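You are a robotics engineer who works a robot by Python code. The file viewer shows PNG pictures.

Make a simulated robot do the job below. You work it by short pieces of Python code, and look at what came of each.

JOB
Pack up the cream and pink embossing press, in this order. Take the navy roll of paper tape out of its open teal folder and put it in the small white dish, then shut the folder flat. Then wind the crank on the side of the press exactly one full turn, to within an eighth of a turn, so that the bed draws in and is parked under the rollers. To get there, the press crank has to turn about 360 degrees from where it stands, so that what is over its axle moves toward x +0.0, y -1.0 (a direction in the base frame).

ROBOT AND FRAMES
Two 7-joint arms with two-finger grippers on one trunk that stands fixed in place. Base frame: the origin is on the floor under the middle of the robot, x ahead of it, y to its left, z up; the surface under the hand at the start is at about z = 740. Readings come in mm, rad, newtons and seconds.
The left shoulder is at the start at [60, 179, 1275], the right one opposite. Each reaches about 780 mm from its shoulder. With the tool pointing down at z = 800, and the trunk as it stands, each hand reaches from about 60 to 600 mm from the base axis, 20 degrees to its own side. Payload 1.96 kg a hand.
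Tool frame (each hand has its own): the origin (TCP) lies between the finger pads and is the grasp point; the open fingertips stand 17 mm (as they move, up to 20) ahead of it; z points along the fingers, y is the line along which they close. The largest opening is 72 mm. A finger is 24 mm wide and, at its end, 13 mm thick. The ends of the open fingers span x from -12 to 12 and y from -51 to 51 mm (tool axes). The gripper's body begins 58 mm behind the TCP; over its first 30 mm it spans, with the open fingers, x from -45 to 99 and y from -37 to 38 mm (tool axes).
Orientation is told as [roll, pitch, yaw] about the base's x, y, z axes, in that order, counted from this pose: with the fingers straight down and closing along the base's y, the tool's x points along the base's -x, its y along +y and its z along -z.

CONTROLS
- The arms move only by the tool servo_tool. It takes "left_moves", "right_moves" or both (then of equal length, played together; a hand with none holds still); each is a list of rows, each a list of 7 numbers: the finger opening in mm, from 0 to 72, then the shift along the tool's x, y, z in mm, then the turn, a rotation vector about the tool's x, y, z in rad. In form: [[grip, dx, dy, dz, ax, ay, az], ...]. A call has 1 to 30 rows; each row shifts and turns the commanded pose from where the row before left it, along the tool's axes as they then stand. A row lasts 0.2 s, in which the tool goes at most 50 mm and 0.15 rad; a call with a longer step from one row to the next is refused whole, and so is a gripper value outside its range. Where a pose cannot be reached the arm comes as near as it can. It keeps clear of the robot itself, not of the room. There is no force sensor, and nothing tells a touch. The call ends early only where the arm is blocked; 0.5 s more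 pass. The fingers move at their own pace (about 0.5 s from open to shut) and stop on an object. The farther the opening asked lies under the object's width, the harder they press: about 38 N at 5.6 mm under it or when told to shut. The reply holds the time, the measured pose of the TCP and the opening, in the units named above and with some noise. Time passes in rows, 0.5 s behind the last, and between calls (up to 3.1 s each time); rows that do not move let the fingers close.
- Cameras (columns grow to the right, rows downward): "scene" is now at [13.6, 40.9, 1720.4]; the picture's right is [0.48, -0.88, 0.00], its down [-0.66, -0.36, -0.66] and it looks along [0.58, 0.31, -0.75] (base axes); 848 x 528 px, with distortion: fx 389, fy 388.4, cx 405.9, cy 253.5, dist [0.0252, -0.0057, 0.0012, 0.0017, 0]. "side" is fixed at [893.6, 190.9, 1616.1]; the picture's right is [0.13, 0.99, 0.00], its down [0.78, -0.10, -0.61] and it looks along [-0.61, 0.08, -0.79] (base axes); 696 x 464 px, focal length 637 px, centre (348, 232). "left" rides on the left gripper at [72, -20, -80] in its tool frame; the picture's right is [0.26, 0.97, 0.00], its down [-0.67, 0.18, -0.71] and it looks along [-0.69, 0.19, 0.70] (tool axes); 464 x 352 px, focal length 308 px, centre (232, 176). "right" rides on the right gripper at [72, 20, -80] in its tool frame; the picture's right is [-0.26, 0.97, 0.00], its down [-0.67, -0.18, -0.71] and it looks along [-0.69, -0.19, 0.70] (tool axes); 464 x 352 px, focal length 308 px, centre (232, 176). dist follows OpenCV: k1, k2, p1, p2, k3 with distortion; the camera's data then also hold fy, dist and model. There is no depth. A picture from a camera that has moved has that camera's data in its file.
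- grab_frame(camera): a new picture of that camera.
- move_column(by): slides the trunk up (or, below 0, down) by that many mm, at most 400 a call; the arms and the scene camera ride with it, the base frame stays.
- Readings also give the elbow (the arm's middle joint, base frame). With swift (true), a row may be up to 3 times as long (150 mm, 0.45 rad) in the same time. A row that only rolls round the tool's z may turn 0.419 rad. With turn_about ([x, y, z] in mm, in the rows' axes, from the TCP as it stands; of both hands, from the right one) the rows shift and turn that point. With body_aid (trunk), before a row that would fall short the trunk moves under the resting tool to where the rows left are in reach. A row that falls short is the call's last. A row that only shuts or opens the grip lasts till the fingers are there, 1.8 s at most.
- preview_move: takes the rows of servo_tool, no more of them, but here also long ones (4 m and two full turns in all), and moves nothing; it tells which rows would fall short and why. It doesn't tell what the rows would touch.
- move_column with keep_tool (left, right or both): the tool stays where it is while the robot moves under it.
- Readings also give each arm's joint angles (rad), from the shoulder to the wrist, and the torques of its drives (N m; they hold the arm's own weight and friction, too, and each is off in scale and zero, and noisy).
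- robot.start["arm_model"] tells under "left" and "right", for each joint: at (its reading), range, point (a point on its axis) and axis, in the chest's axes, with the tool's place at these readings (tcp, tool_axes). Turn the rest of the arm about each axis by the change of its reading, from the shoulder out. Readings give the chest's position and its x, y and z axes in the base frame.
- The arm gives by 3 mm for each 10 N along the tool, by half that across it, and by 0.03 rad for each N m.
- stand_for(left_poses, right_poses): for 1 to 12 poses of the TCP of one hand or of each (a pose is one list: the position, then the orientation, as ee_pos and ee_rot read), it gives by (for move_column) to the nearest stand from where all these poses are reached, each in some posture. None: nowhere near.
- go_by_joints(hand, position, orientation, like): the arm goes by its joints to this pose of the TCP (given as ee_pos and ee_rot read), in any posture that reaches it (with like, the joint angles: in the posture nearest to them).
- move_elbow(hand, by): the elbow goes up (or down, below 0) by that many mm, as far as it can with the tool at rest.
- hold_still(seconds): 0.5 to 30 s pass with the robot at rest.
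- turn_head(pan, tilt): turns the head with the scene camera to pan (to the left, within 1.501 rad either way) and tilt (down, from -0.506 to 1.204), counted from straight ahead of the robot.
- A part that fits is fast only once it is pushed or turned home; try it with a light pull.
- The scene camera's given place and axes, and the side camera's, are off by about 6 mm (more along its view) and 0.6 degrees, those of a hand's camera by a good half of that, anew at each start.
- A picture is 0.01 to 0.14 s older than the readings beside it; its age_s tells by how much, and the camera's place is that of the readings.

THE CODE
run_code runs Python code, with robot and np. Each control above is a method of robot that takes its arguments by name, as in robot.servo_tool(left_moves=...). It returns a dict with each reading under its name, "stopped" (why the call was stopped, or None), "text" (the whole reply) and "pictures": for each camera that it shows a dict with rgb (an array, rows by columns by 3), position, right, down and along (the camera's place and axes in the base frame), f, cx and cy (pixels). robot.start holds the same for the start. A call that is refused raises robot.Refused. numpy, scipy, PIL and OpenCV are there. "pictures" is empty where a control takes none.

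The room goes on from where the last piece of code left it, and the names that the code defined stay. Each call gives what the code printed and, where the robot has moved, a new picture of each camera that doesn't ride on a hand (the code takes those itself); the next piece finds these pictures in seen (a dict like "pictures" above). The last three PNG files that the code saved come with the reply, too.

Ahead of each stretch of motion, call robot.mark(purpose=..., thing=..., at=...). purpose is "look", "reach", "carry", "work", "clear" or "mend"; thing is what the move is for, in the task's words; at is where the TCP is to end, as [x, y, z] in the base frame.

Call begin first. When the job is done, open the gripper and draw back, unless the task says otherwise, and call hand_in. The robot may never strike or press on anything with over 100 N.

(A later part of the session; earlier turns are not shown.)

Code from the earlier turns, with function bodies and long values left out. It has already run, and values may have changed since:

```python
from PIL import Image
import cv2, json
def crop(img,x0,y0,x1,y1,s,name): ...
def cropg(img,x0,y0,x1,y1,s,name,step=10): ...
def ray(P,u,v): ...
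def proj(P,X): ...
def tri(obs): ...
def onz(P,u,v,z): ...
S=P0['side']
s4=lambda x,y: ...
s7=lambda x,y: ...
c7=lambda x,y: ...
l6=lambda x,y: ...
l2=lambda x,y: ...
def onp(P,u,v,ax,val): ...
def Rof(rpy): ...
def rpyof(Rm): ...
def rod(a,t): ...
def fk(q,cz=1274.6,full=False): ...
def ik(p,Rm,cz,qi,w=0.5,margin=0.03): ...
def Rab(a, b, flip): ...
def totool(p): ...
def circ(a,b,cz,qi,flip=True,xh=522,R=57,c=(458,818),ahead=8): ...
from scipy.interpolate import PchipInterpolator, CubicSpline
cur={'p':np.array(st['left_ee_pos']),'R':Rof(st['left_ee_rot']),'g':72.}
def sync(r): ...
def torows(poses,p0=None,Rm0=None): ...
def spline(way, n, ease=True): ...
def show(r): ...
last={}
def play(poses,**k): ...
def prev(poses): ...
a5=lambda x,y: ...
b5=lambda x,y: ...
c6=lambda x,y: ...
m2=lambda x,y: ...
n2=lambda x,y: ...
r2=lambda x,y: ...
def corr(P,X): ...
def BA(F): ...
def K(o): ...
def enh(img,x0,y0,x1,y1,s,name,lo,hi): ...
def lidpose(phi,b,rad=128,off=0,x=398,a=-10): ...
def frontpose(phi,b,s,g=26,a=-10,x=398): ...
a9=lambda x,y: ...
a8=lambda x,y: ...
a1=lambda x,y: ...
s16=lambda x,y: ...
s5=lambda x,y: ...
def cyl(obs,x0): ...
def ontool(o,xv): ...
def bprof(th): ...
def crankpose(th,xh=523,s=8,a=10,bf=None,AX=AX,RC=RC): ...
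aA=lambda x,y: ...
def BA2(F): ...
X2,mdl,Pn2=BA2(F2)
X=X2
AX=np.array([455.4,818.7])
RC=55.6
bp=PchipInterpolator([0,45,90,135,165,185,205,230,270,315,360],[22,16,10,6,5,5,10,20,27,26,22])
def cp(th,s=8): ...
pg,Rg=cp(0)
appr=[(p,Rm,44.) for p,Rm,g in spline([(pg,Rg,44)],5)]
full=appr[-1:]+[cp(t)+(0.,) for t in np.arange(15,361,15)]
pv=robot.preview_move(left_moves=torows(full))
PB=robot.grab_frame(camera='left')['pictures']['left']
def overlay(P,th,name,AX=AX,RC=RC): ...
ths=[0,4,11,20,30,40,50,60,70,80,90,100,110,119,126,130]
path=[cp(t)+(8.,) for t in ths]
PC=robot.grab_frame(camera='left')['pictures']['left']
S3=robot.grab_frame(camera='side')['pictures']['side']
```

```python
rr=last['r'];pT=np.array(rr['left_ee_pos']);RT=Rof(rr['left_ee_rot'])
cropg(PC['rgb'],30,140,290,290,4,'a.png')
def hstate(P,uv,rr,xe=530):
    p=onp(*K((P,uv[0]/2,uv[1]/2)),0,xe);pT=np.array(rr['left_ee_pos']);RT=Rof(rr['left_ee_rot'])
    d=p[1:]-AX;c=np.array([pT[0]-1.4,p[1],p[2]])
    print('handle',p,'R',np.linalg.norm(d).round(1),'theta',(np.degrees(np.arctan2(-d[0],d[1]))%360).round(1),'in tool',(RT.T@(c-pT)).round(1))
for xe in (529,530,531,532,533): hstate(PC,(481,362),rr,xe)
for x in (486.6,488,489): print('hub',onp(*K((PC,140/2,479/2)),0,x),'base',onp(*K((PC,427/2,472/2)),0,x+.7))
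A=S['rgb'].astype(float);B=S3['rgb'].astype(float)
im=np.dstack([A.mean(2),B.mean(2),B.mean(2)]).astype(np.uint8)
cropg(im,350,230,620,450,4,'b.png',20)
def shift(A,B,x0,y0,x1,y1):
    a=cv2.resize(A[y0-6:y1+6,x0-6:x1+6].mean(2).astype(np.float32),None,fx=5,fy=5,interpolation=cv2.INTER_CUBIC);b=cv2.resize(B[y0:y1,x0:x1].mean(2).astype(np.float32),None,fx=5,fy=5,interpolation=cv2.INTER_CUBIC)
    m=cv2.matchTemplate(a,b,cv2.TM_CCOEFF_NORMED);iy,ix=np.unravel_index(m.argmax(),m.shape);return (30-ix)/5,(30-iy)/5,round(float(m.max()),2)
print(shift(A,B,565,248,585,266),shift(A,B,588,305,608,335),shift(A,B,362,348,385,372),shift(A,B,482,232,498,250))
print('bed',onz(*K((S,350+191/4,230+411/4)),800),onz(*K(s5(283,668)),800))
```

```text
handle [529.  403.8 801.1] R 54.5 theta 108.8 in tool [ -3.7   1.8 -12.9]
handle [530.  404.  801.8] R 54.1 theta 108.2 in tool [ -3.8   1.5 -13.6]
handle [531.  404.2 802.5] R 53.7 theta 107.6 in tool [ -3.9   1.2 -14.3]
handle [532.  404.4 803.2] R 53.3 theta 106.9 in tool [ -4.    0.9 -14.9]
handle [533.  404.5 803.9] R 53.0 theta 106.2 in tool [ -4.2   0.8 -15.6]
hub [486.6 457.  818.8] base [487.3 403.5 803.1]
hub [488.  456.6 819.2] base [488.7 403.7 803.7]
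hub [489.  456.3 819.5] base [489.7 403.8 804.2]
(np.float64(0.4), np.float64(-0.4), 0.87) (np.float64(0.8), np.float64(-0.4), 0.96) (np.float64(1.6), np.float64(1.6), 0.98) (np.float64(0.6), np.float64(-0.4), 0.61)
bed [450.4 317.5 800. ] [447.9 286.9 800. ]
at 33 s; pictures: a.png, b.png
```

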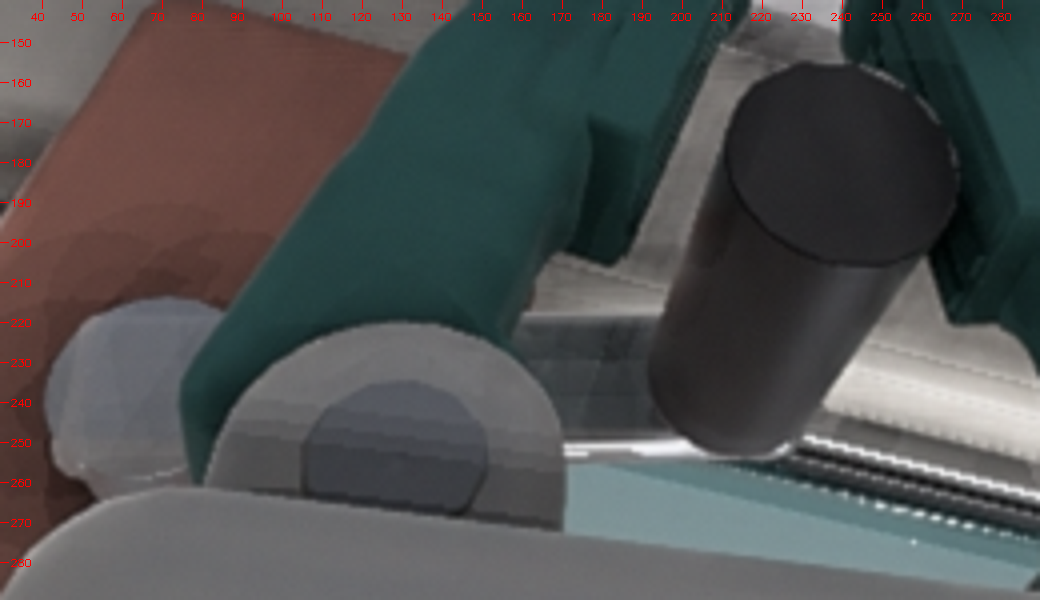

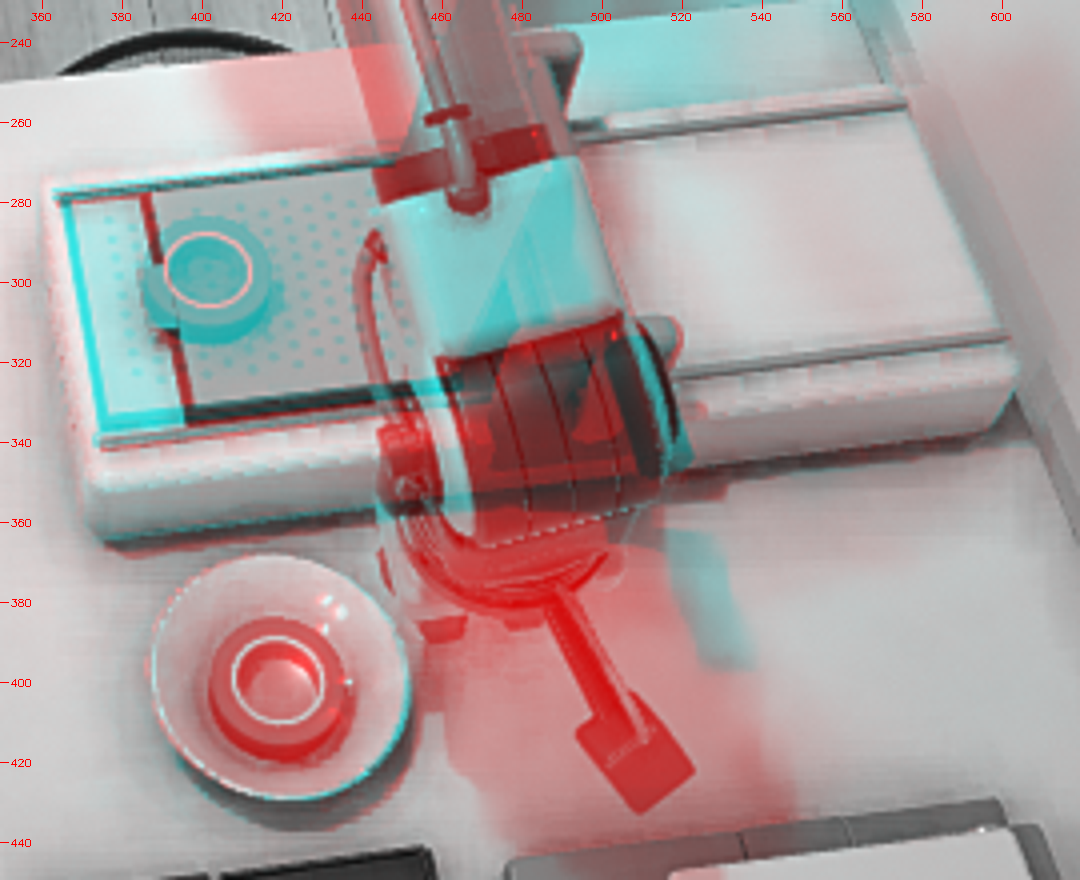

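```python
AX=np.array([457.0,818.8]);RC=55.3
def hp(th,b,s,lead=0,xh=522.5,a=10):
    # pose with the handle (at crank angle th) s mm ahead of the TCP; lead shifts the hand along (cos b, sin b)
    t=np.radians(th);Rm=Rab(a,b,True);B=np.radians(b)
    return np.array([xh,AX[0]-RC*np.sin(t),AX[1]+RC*np.cos(t)])-s*Rm[:,2]+lead*np.array([0,np.cos(B),np.sin(B)]),Rm
cur['p']=cur['p']+np.array([0.1,0.4,-1.7])   # offset seen in free air
p0_,R0_=cur['p']+[0,-6,0.5],cur['R']
pr,Rr=hp(107,-3,10)
path=[(p0_,R0_,8.),(p0_,R0_,24.)]
sv=dict(cur);cur['p']=p0_;cur['g']=24.
path+=spline([(pr,Rr,24.)],4);cur.update(sv)
print(np.array([p for p,_,_ in path]))
test=path+[hp(t,b,s)+(13.,) for t,b,s in [(120,-3,8),(140,-2,6),(160,0,5.5),(180,4,5.5),(200,10,6),(215,20,6),(230,30,4),(250,42,2),(270,50,0),(290,56,0),(315,60,0),(315,40,-2),(315,16,-4),(340,12,3),(360,10,8)]]
pv=robot.preview_move(left_moves=torows(test));print(pv['text'])
if 'every row' in pv['text']:
    robot.mark(purpose='mend',thing='crank handle of the press',at=pr.tolist())
    r=play(path);print('cmd',cur['p'])
    PD=robot.grab_frame(camera='left')['pictures']['left'];PD['cam']='left'
    overlay(PD,107,'a.png',AX,RC)
```

```text
[[522.99 406.35 789.59]
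 [522.99 406.35 789.59]
 [523.22 406.03 793.77]
 [523.61 405.49 801.03]
 [524.01 404.95 808.29]
 [524.24 404.63 812.47]]
every row is in reach
stopped None t 34.9 pos [525.3, 404.9, 812.5] rot [0.048, -0.175, 3.129] w 23.7
 q [0.724, 1.178, 0.6, 0.963, 2.546, -1.328, -0.204] tau [0.26, -15.16, 3.34, -4.52, 0.0, -0.21, -0.06] chest [1.7, 1.9, 1023.1]
cmd [524.24 404.63 812.47]
at 35 s; pictures: scene, side, a.png
```

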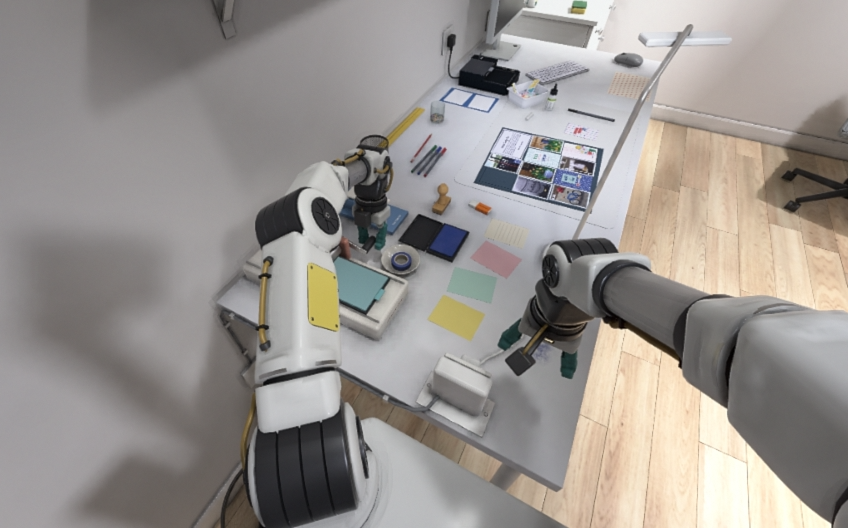

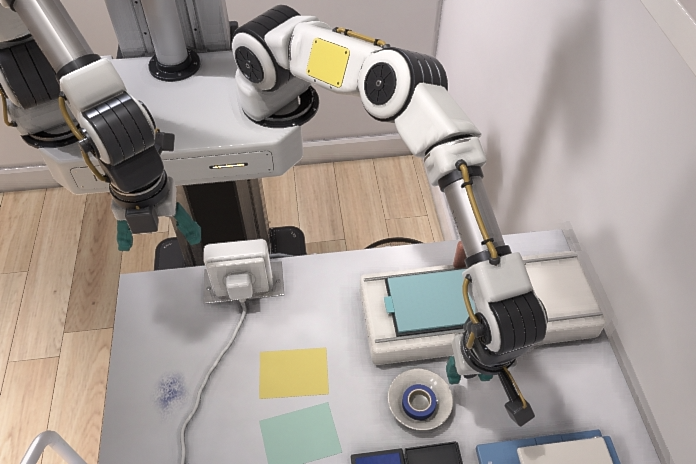

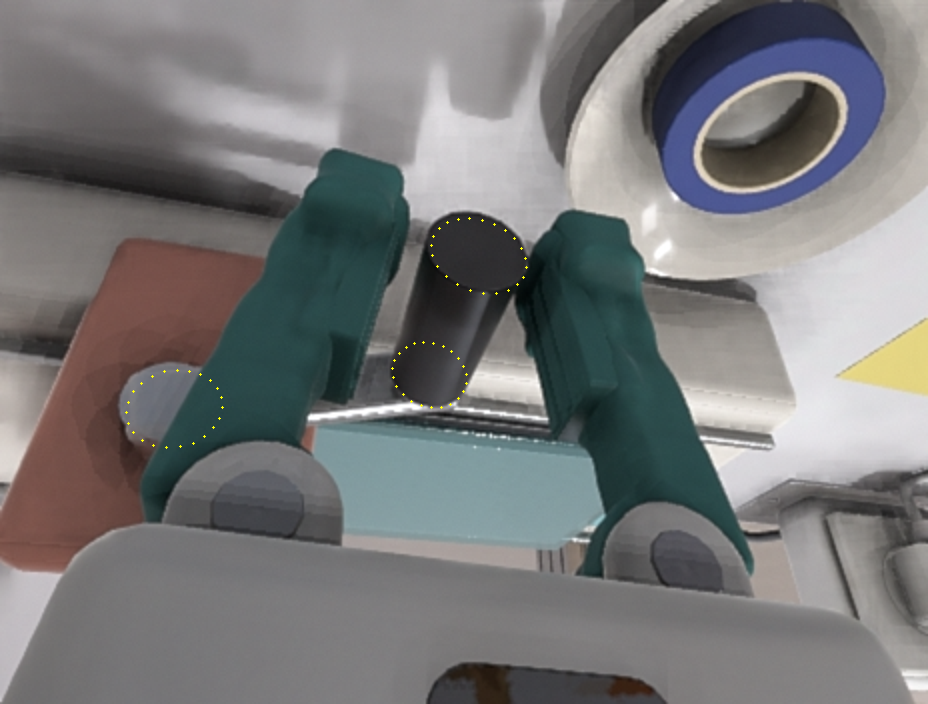

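```python
g=13.5
path=[(cur['p'],cur['R'],g)]+[hp(t,b,s)+(g,) for t,b,s in [(111,-3,9.4),(118,-3,8.3),(126,-2.5,7.2),(134,-2,6.3),(142,-1.5,5.7),(148,-1,5.5),(152,-1,5.5)]]
robot.mark(purpose='work',thing='crank of the press',at=hp(360,10,8)[0].tolist())
r=play(path);print('cmd',cur['p'])
PE=robot.grab_frame(camera='left')['pictures']['left'];PE['cam']='left'
overlay(PE,152,'a.png',AX,RC)
S4=robot.grab_frame(camera='side')['pictures']['side']
def pshift(Sx):
    B=Sx['rgb'].astype(float); print('press shift px',shift(A,B,565,248,585,266),shift(A,B,588,305,608,335),shift(A,B,362,348,385,372))
pshift(S4)
```

```text
stopped None t 38.0 pos [522.4, 430.5, 774.1] rot [0.021, -0.176, 3.14] w 16.3
 q [0.714, 1.295, 0.567, 0.846, 2.506, -1.302, -0.243] tau [1.95, -16.32, 2.47, -6.09, -0.61, -0.28, -0.1] chest [2.1, 1.6, 1023.1]
cmd [523.46 431.13 775.39]
press shift px (np.float64(1.0), np.float64(-0.8), 0.89) (np.float64(1.2), np.float64(-0.8), 0.92) (np.float64(2.0), np.float64(1.8), 0.98)
at 38 s; pictures: scene, side, a.png
```

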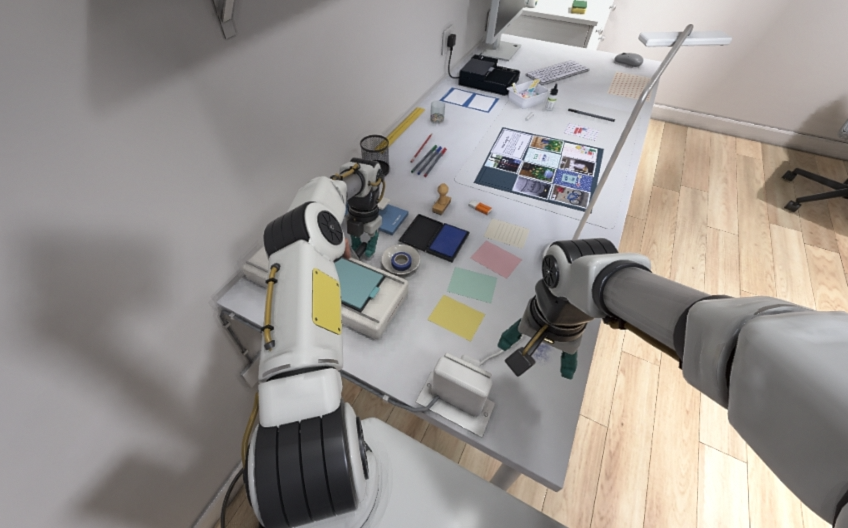

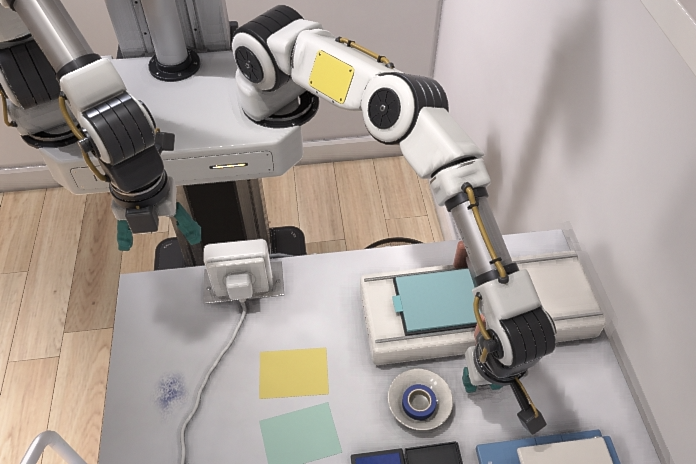

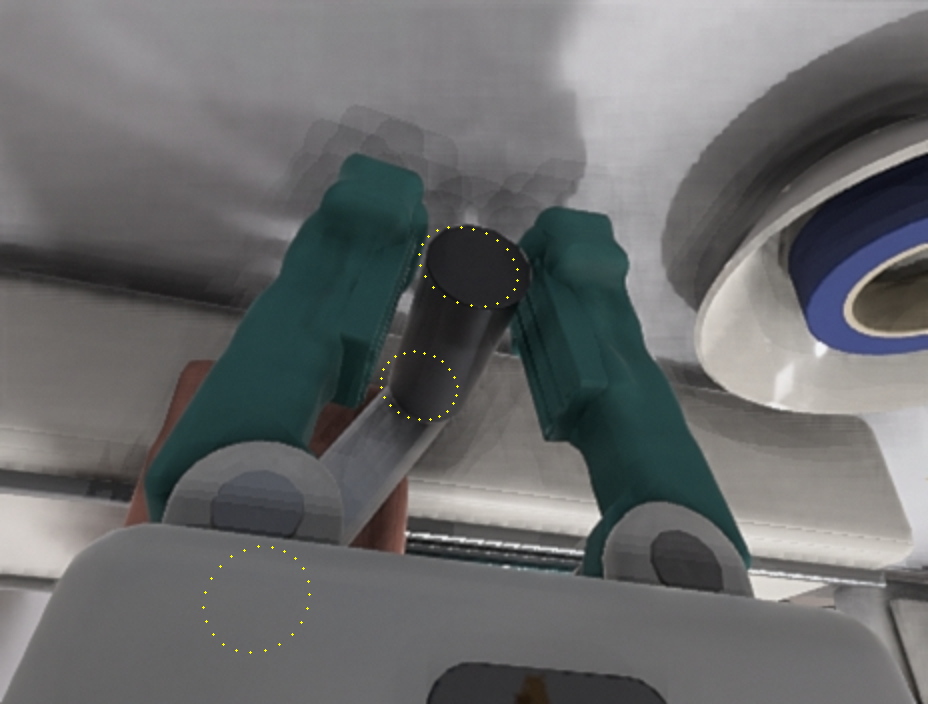

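```python
AX=np.array([457.5,818.8])
seq=[(157,-0.5,5.3,0,13.5),(164,0.5,5.3,0,13.5),(172,2,5.5,0.7,20),(181,4,5.8,1.6,20),(191,7,6.3,2,20),(201,11,6.8,2,20),(211,17,7,2,20),(221,23.5,6.5,2,20),(231,30,5.5,2,20),(241,36,4.5,2,20),(250,41,3.5,2,20),(256,44,3,2,20)]
path=[hp(t,b,s,l)+(g,) for t,b,s,l,g in seq]
for (p,Rm,g),q in zip(path,seq): print(q[0],p,min((p+Rm@[x,y,20])[2] for x in (-12,12) for y in (-26.5,26.5)).round(1))
pv=robot.preview_move(left_moves=torows(path));print(pv['text'])
if 'every row' in pv['text']:
    r=play(path);print('cmd',cur['p'])
    PF=robot.grab_frame(camera='left')['pictures']['left'];PF['cam']='left'
    overlay(PF,256,'a.png',AX,RC)
    S5=robot.grab_frame(camera='side')['pictures']['side'];pshift(S5)
```

```text
157 [523.42 435.94 773.12] 751.1
164 [523.42 442.21 770.86] 748.9
172 [523.46 450.31 769.48] 746.8
181 [523.51 459.66 769.32] 745.7
191 [523.59 469.28 770.92] 746.1
201 [523.68 478.   774.13] 747.7
211 [523.72 485.88 778.58] 750.0
221 [523.63 493.06 783.73] 753.2
231 [523.46 499.5  789.69] 757.6
241 [523.28 504.88 796.75] 763.6
250 [523.11 508.71 803.8 ] 770.0
256 [523.02 510.54 808.94] 774.9
every row is in reach
stopped None t 40.8 pos [523.8, 510.3, 808.3] rot [-0.773, -0.124, -3.02] w 20.2
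 q [0.489, 1.169, 0.187, 1.04, 2.03, -1.115, 0.267] tau [0.08, -15.63, 0.65, -5.95, -0.8, -0.34, -0.12] chest [1.8, 1.7, 1023.1]
cmd [523.02 510.54 808.94]
press shift px (np.float64(0.6), np.float64(-0.8), 0.93) (np.float64(1.2), np.float64(-0.8), 0.95) (np.float64(2.2), np.float64(2.0), 0.98)
at 41 s; pictures: scene, side, a.png
```

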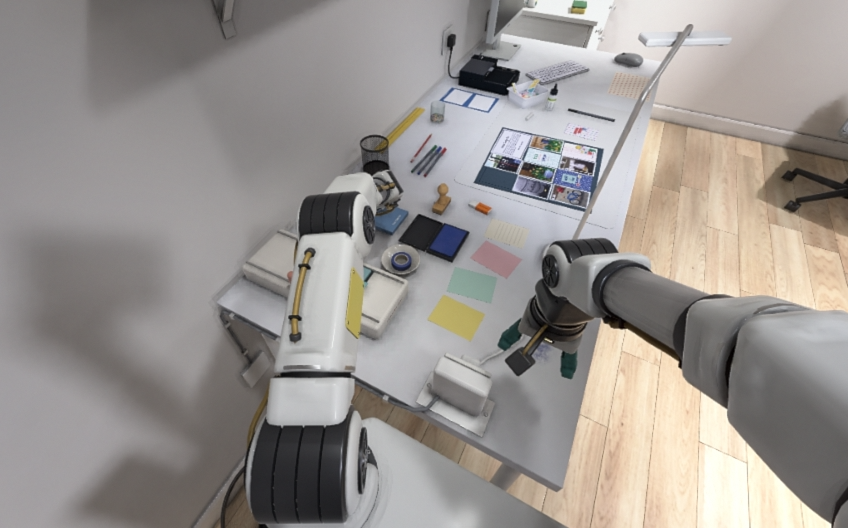

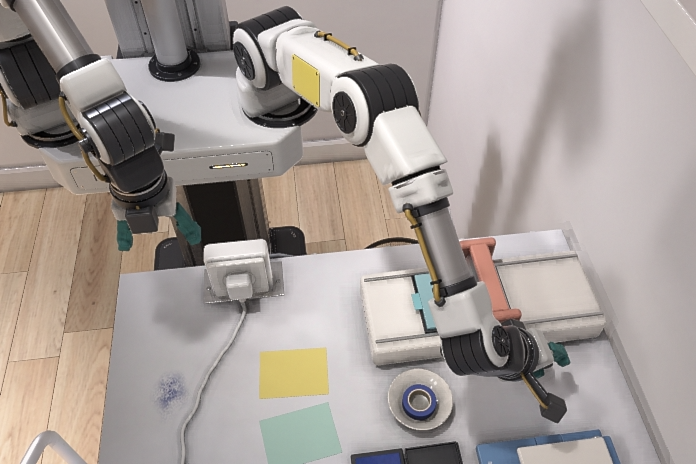

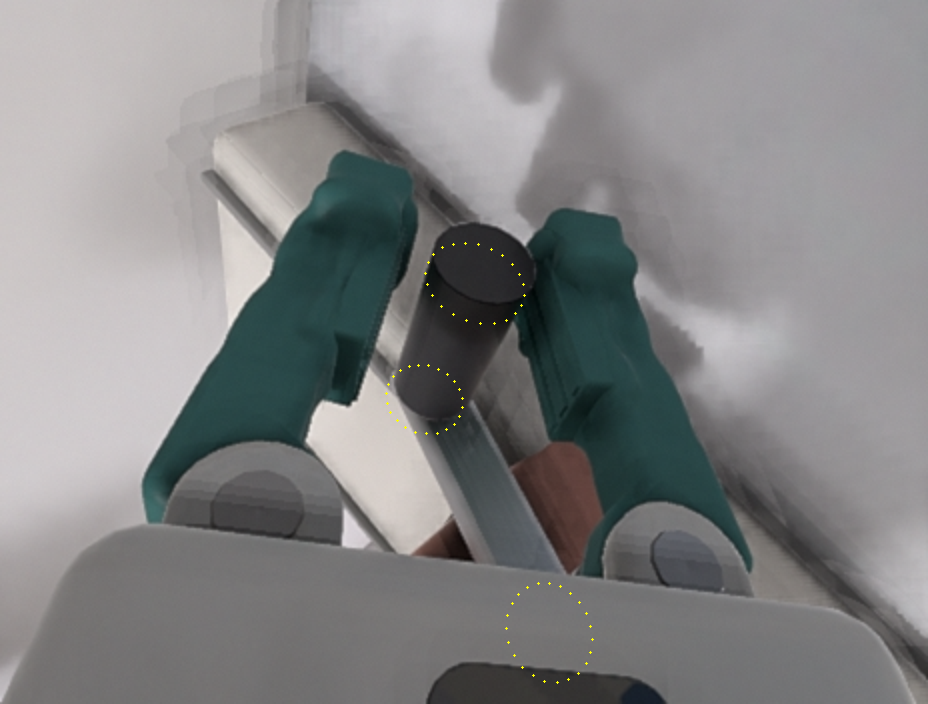

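```python
hstate(PF,(484,264),last['r'],531.5)
seq=[(262,46,2.5,2.6,20),(271,48.5,1.5,3,20),(281,51,1,3.2,20),(291,53.5,0.7,3.2,20),(300,55.5,0.5,3.2,20),(306,57,0.5,3.2,20)]
path=[hp(t,b,s,l)+(g,) for t,b,s,l,g in seq]
pv=robot.preview_move(left_moves=torows(path+[hp(t,b,s)+(13,) for t,b,s in [(320,60,3),(340,65,3),(360,69,3)]]));print(pv['text'])
if 'every row' in pv['text']:
    r=play(path);print('cmd',cur['p'])
    PG=robot.grab_frame(camera='left')['pictures']['left'];PG['cam']='left'
    overlay(PG,306,'a.png',AX,RC)
    S5=robot.grab_frame(camera='side')['pictures']['side'];pshift(S5)
```

```text
handle [531.5 512.7 802.5] R 57.6 theta 253.5 in tool [-0.4  2.3  6. ]
every row is in reach
stopped None t 42.5 pos [522.7, 503.5, 853.5] rot [-1.0, -0.091, -2.992] w 20.2
 q [0.382, 1.08, 0.089, 1.154, 1.902, -1.185, 0.447] tau [-0.27, -15.51, -0.26, -5.89, -1.04, -0.39, -0.08] chest [1.7, 1.7, 1023.1]
cmd [522.59 503.57 854.26]
press shift px (np.float64(0.6), np.float64(-0.8), 0.93) (np.float64(1.0), np.float64(-0.8), 0.94) (np.float64(2.2), np.float64(2.0), 0.98)
at 43 s; pictures: scene, side, a.png
```

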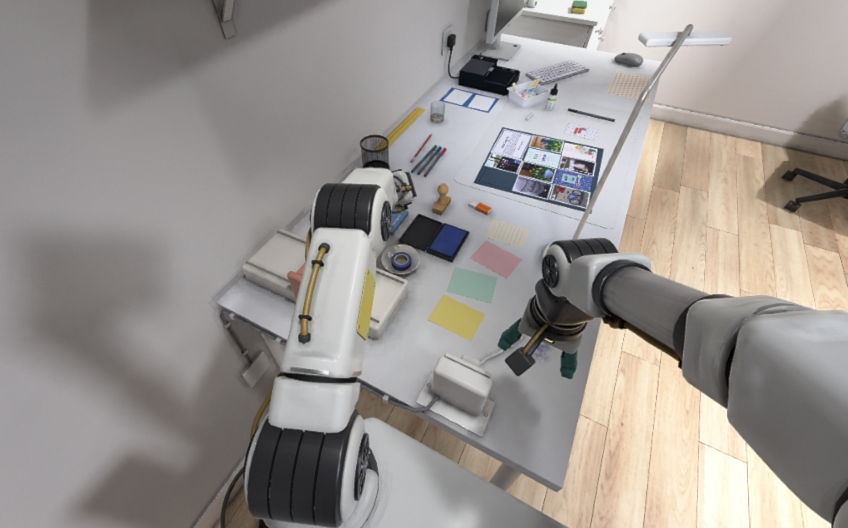

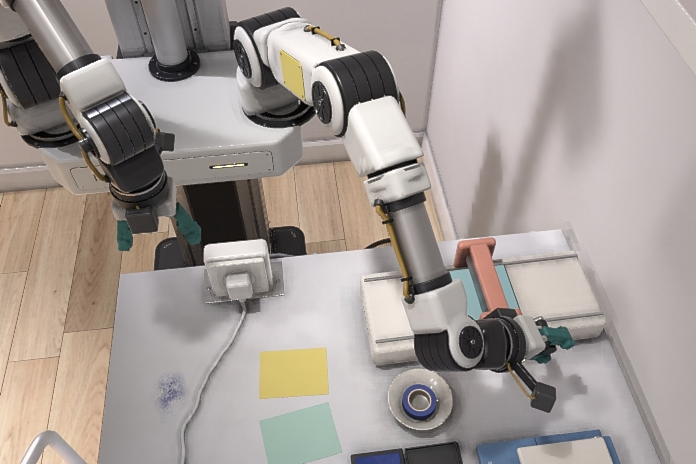

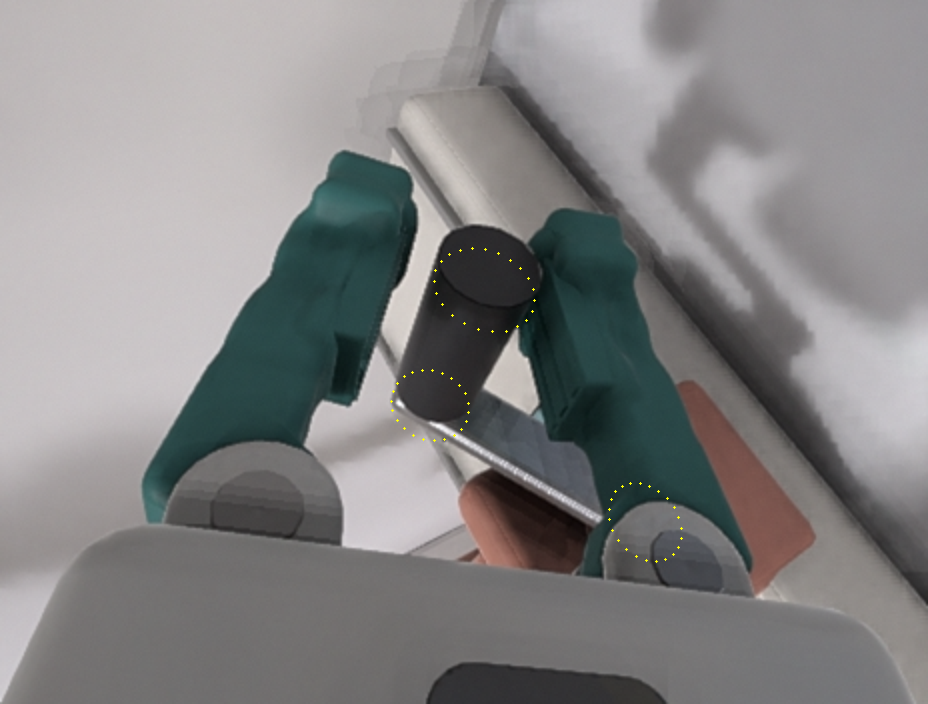

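```python
hstate(PG,(490,267),last['r'],531.5)
AX=np.array([457.8,818.6]);RC=55.6
g=13.5
pc,Rc=hp(303,57,3.5,0.3)
path=[(pc,Rc,g),(pc,Rc,g)]+[hp(t,b,s)+(g,) for t,b,s in [(308,58.5,3.5),(316,60.5,3.5),(326,63,3.5),(336,65.5,3.5),(346,68,3.5),(355,70,3.5),(360,71,3.5)]]
print(cur['p'],pc)
r=play(path);print('cmd',cur['p'])
PH=robot.grab_frame(camera='left')['pictures']['left'];PH['cam']='left'
overlay(PH,360,'a.png',AX,RC)
S6=robot.grab_frame(camera='side')['pictures']['side'];pshift(S6)
cropg(S6['rgb'],350,230,620,450,4,'b.png',20)
```

```text
handle [531.5 505.2 849.1] R 56.5 theta 302.4 in tool [-0.7  2.8  4. ]
[522.59 503.57 854.26] [523.11 501.7  851.01]
stopped None t 44.9 pos [523.9, 453.3, 874.6] rot [-1.243, -0.053, -2.98] w 14.1
 q [0.209, 1.059, 0.014, 1.265, 1.791, -1.34, 0.672] tau [0.43, -15.65, -0.97, -5.69, -1.13, -1.0, -0.11] chest [1.9, 1.4, 1023.1]
cmd [523.11 454.54 875.32]
press shift px (np.float64(0.8), np.float64(-0.8), 0.93) (np.float64(1.2), np.float64(-0.8), 0.95) (np.float64(-6.0), np.float64(3.6), -0.13)
at 45 s; pictures: scene, side, a.png, b.png
```

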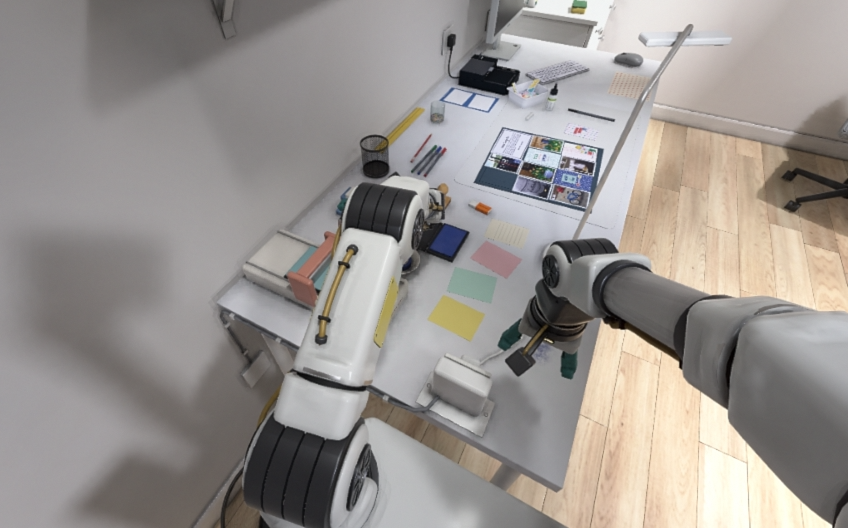

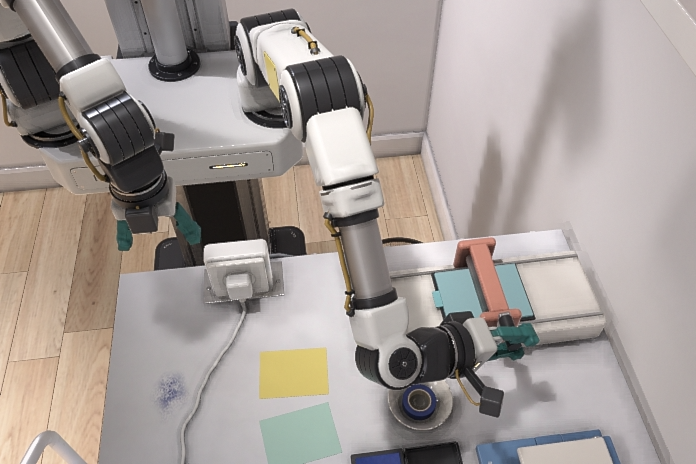

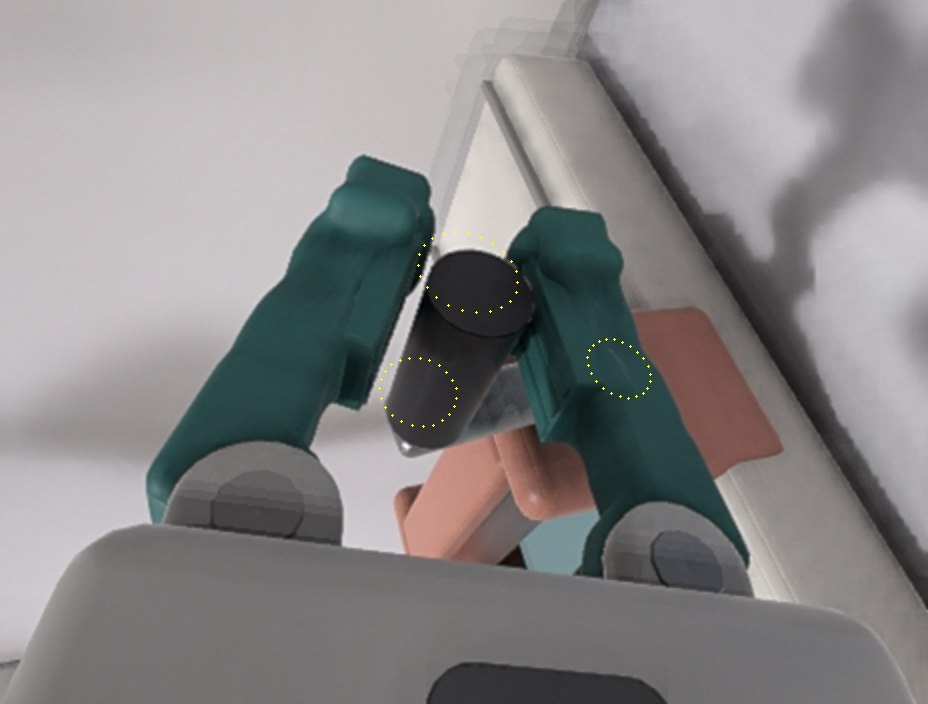

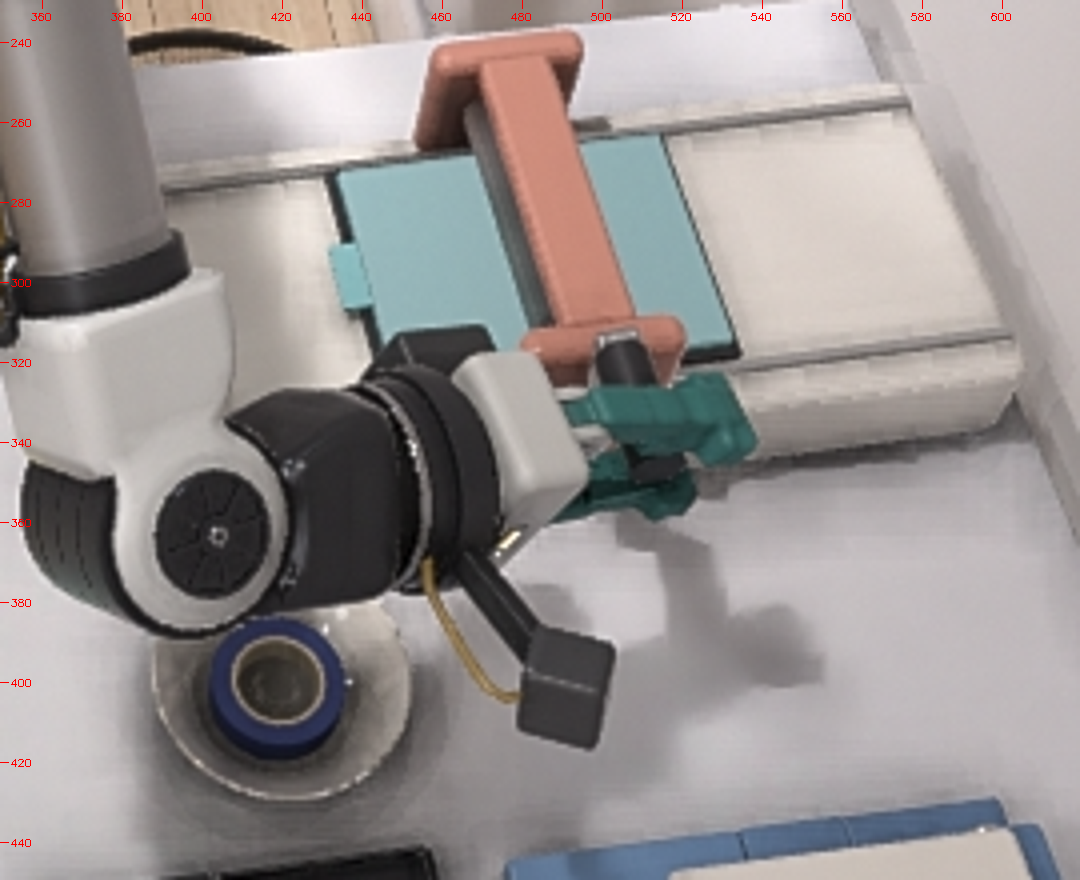

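```python
hstate(PH,(479,293),last['r'],531.5)
pA,RA=cur['p'].copy(),cur['R']
path=[(pA,RA,48.)]
sv=dict(cur);cur['g']=48.
pend=np.array([515,372,985.])
path+=[(p,Rm,48. if i<2 else 72.) for i,(p,Rm,g) in enumerate(spline([(pA-42*RA[:,2],RA,0),(np.array([525,385,925.]),Rab(7,62,True),0),(pend,Rab(2,48,True),0)],9))]
cur.update(sv)
print(np.array([p for p,_,_ in path]))
pv=robot.preview_move(left_moves=torows(path));print(pv['text'])
if 'every row' in pv['text']:
    robot.mark(purpose='clear',thing='crank handle of the press',at=pend.tolist())
    r=play(path)
    PI=robot.grab_frame(camera='left')['pictures']['left'];PI['cam']='left'
    crop(PI['rgb'],0,0,464,352,2,'a.png')
    S7=robot.grab_frame(camera='side')['pictures']['side'];pshift(S7)
    cropg(S7['rgb'],350,220,620,450,4,'b.png',20)
```

```text
handle [531.5 451.9 874.6] R 56.3 theta 6.0 in tool [-1.6  0.5 -1.1]
[[523.11 454.54 875.32]
 [526.09 442.22 878.2 ]
 [529.62 424.5  884.17]
 [530.07 407.81 894.3 ]
 [527.58 393.04 910.22]
 [524.44 383.68 928.54]
 [521.52 377.74 946.68]
 [518.73 373.92 963.33]
 [516.46 372.3  976.6 ]
 [515.   372.   985.  ]]
every row is in reach
stopped None t 47.7 pos [516.1, 369.5, 985.9] rot [-0.834, -0.021, -3.12] w 71.8
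 q [0.3, 0.571, 0.253, 1.522, 2.094, -1.26, 0.377] tau [0.6, -12.41, 0.82, -5.67, -0.73, -0.33, -0.09] chest [1.7, -0.8, 1024.0]
press shift px (np.float64(1.0), np.float64(-0.8), 0.86) (np.float64(1.2), np.float64(-0.8), 0.96) (np.float64(2.4), np.float64(1.8), 0.9)
at 48 s; pictures: scene, side, a.png, b.png
```

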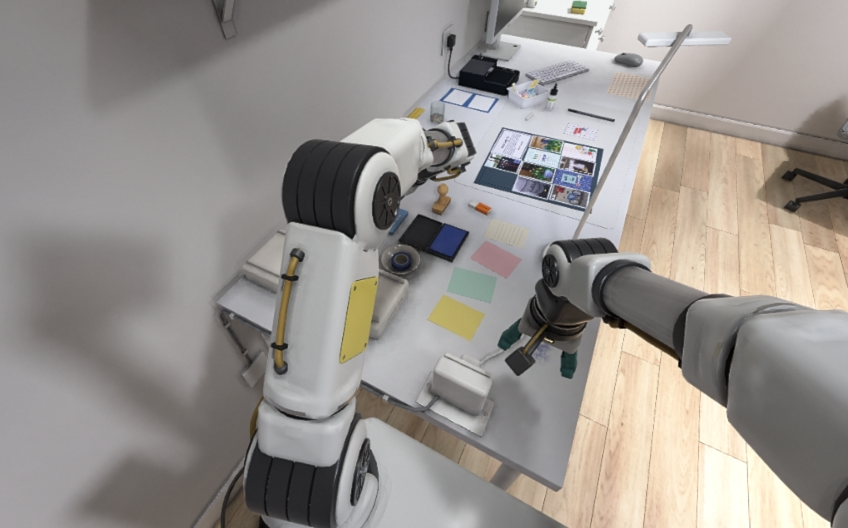

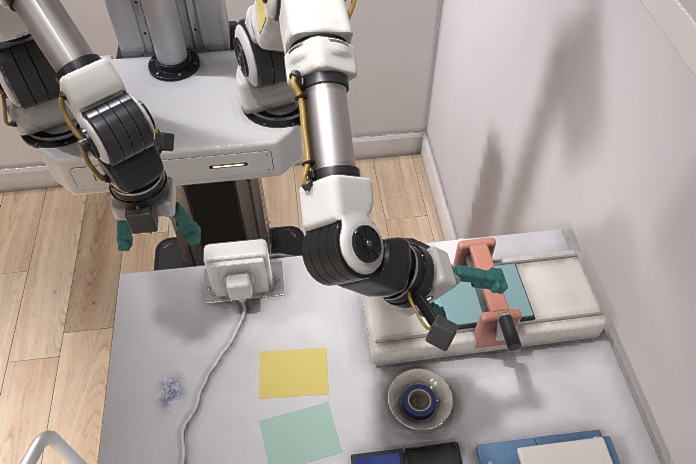

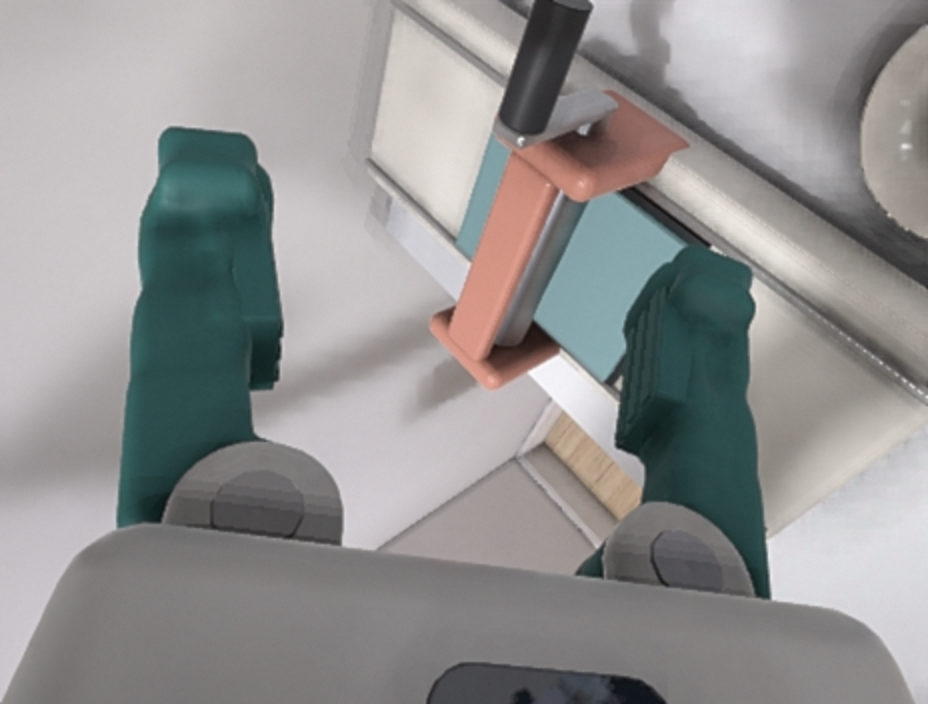

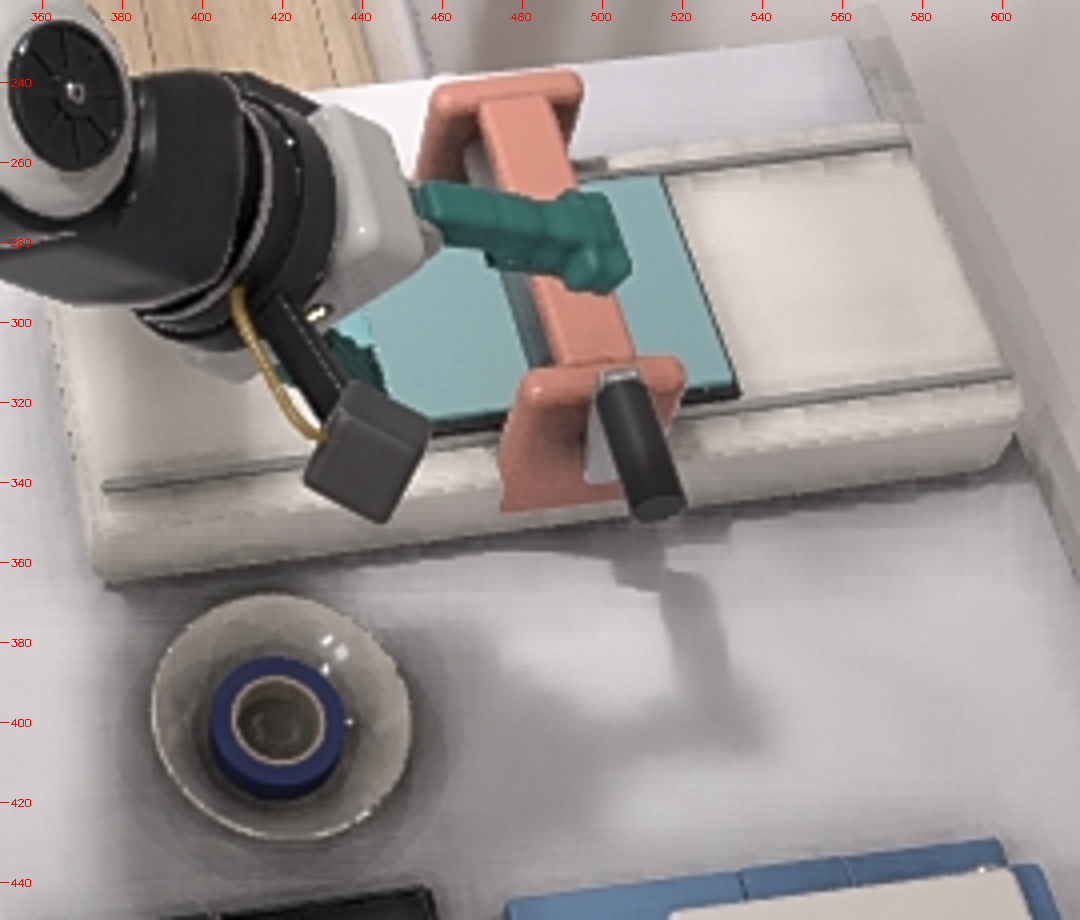

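Request:
hand_in()

```text
Handed in.
```

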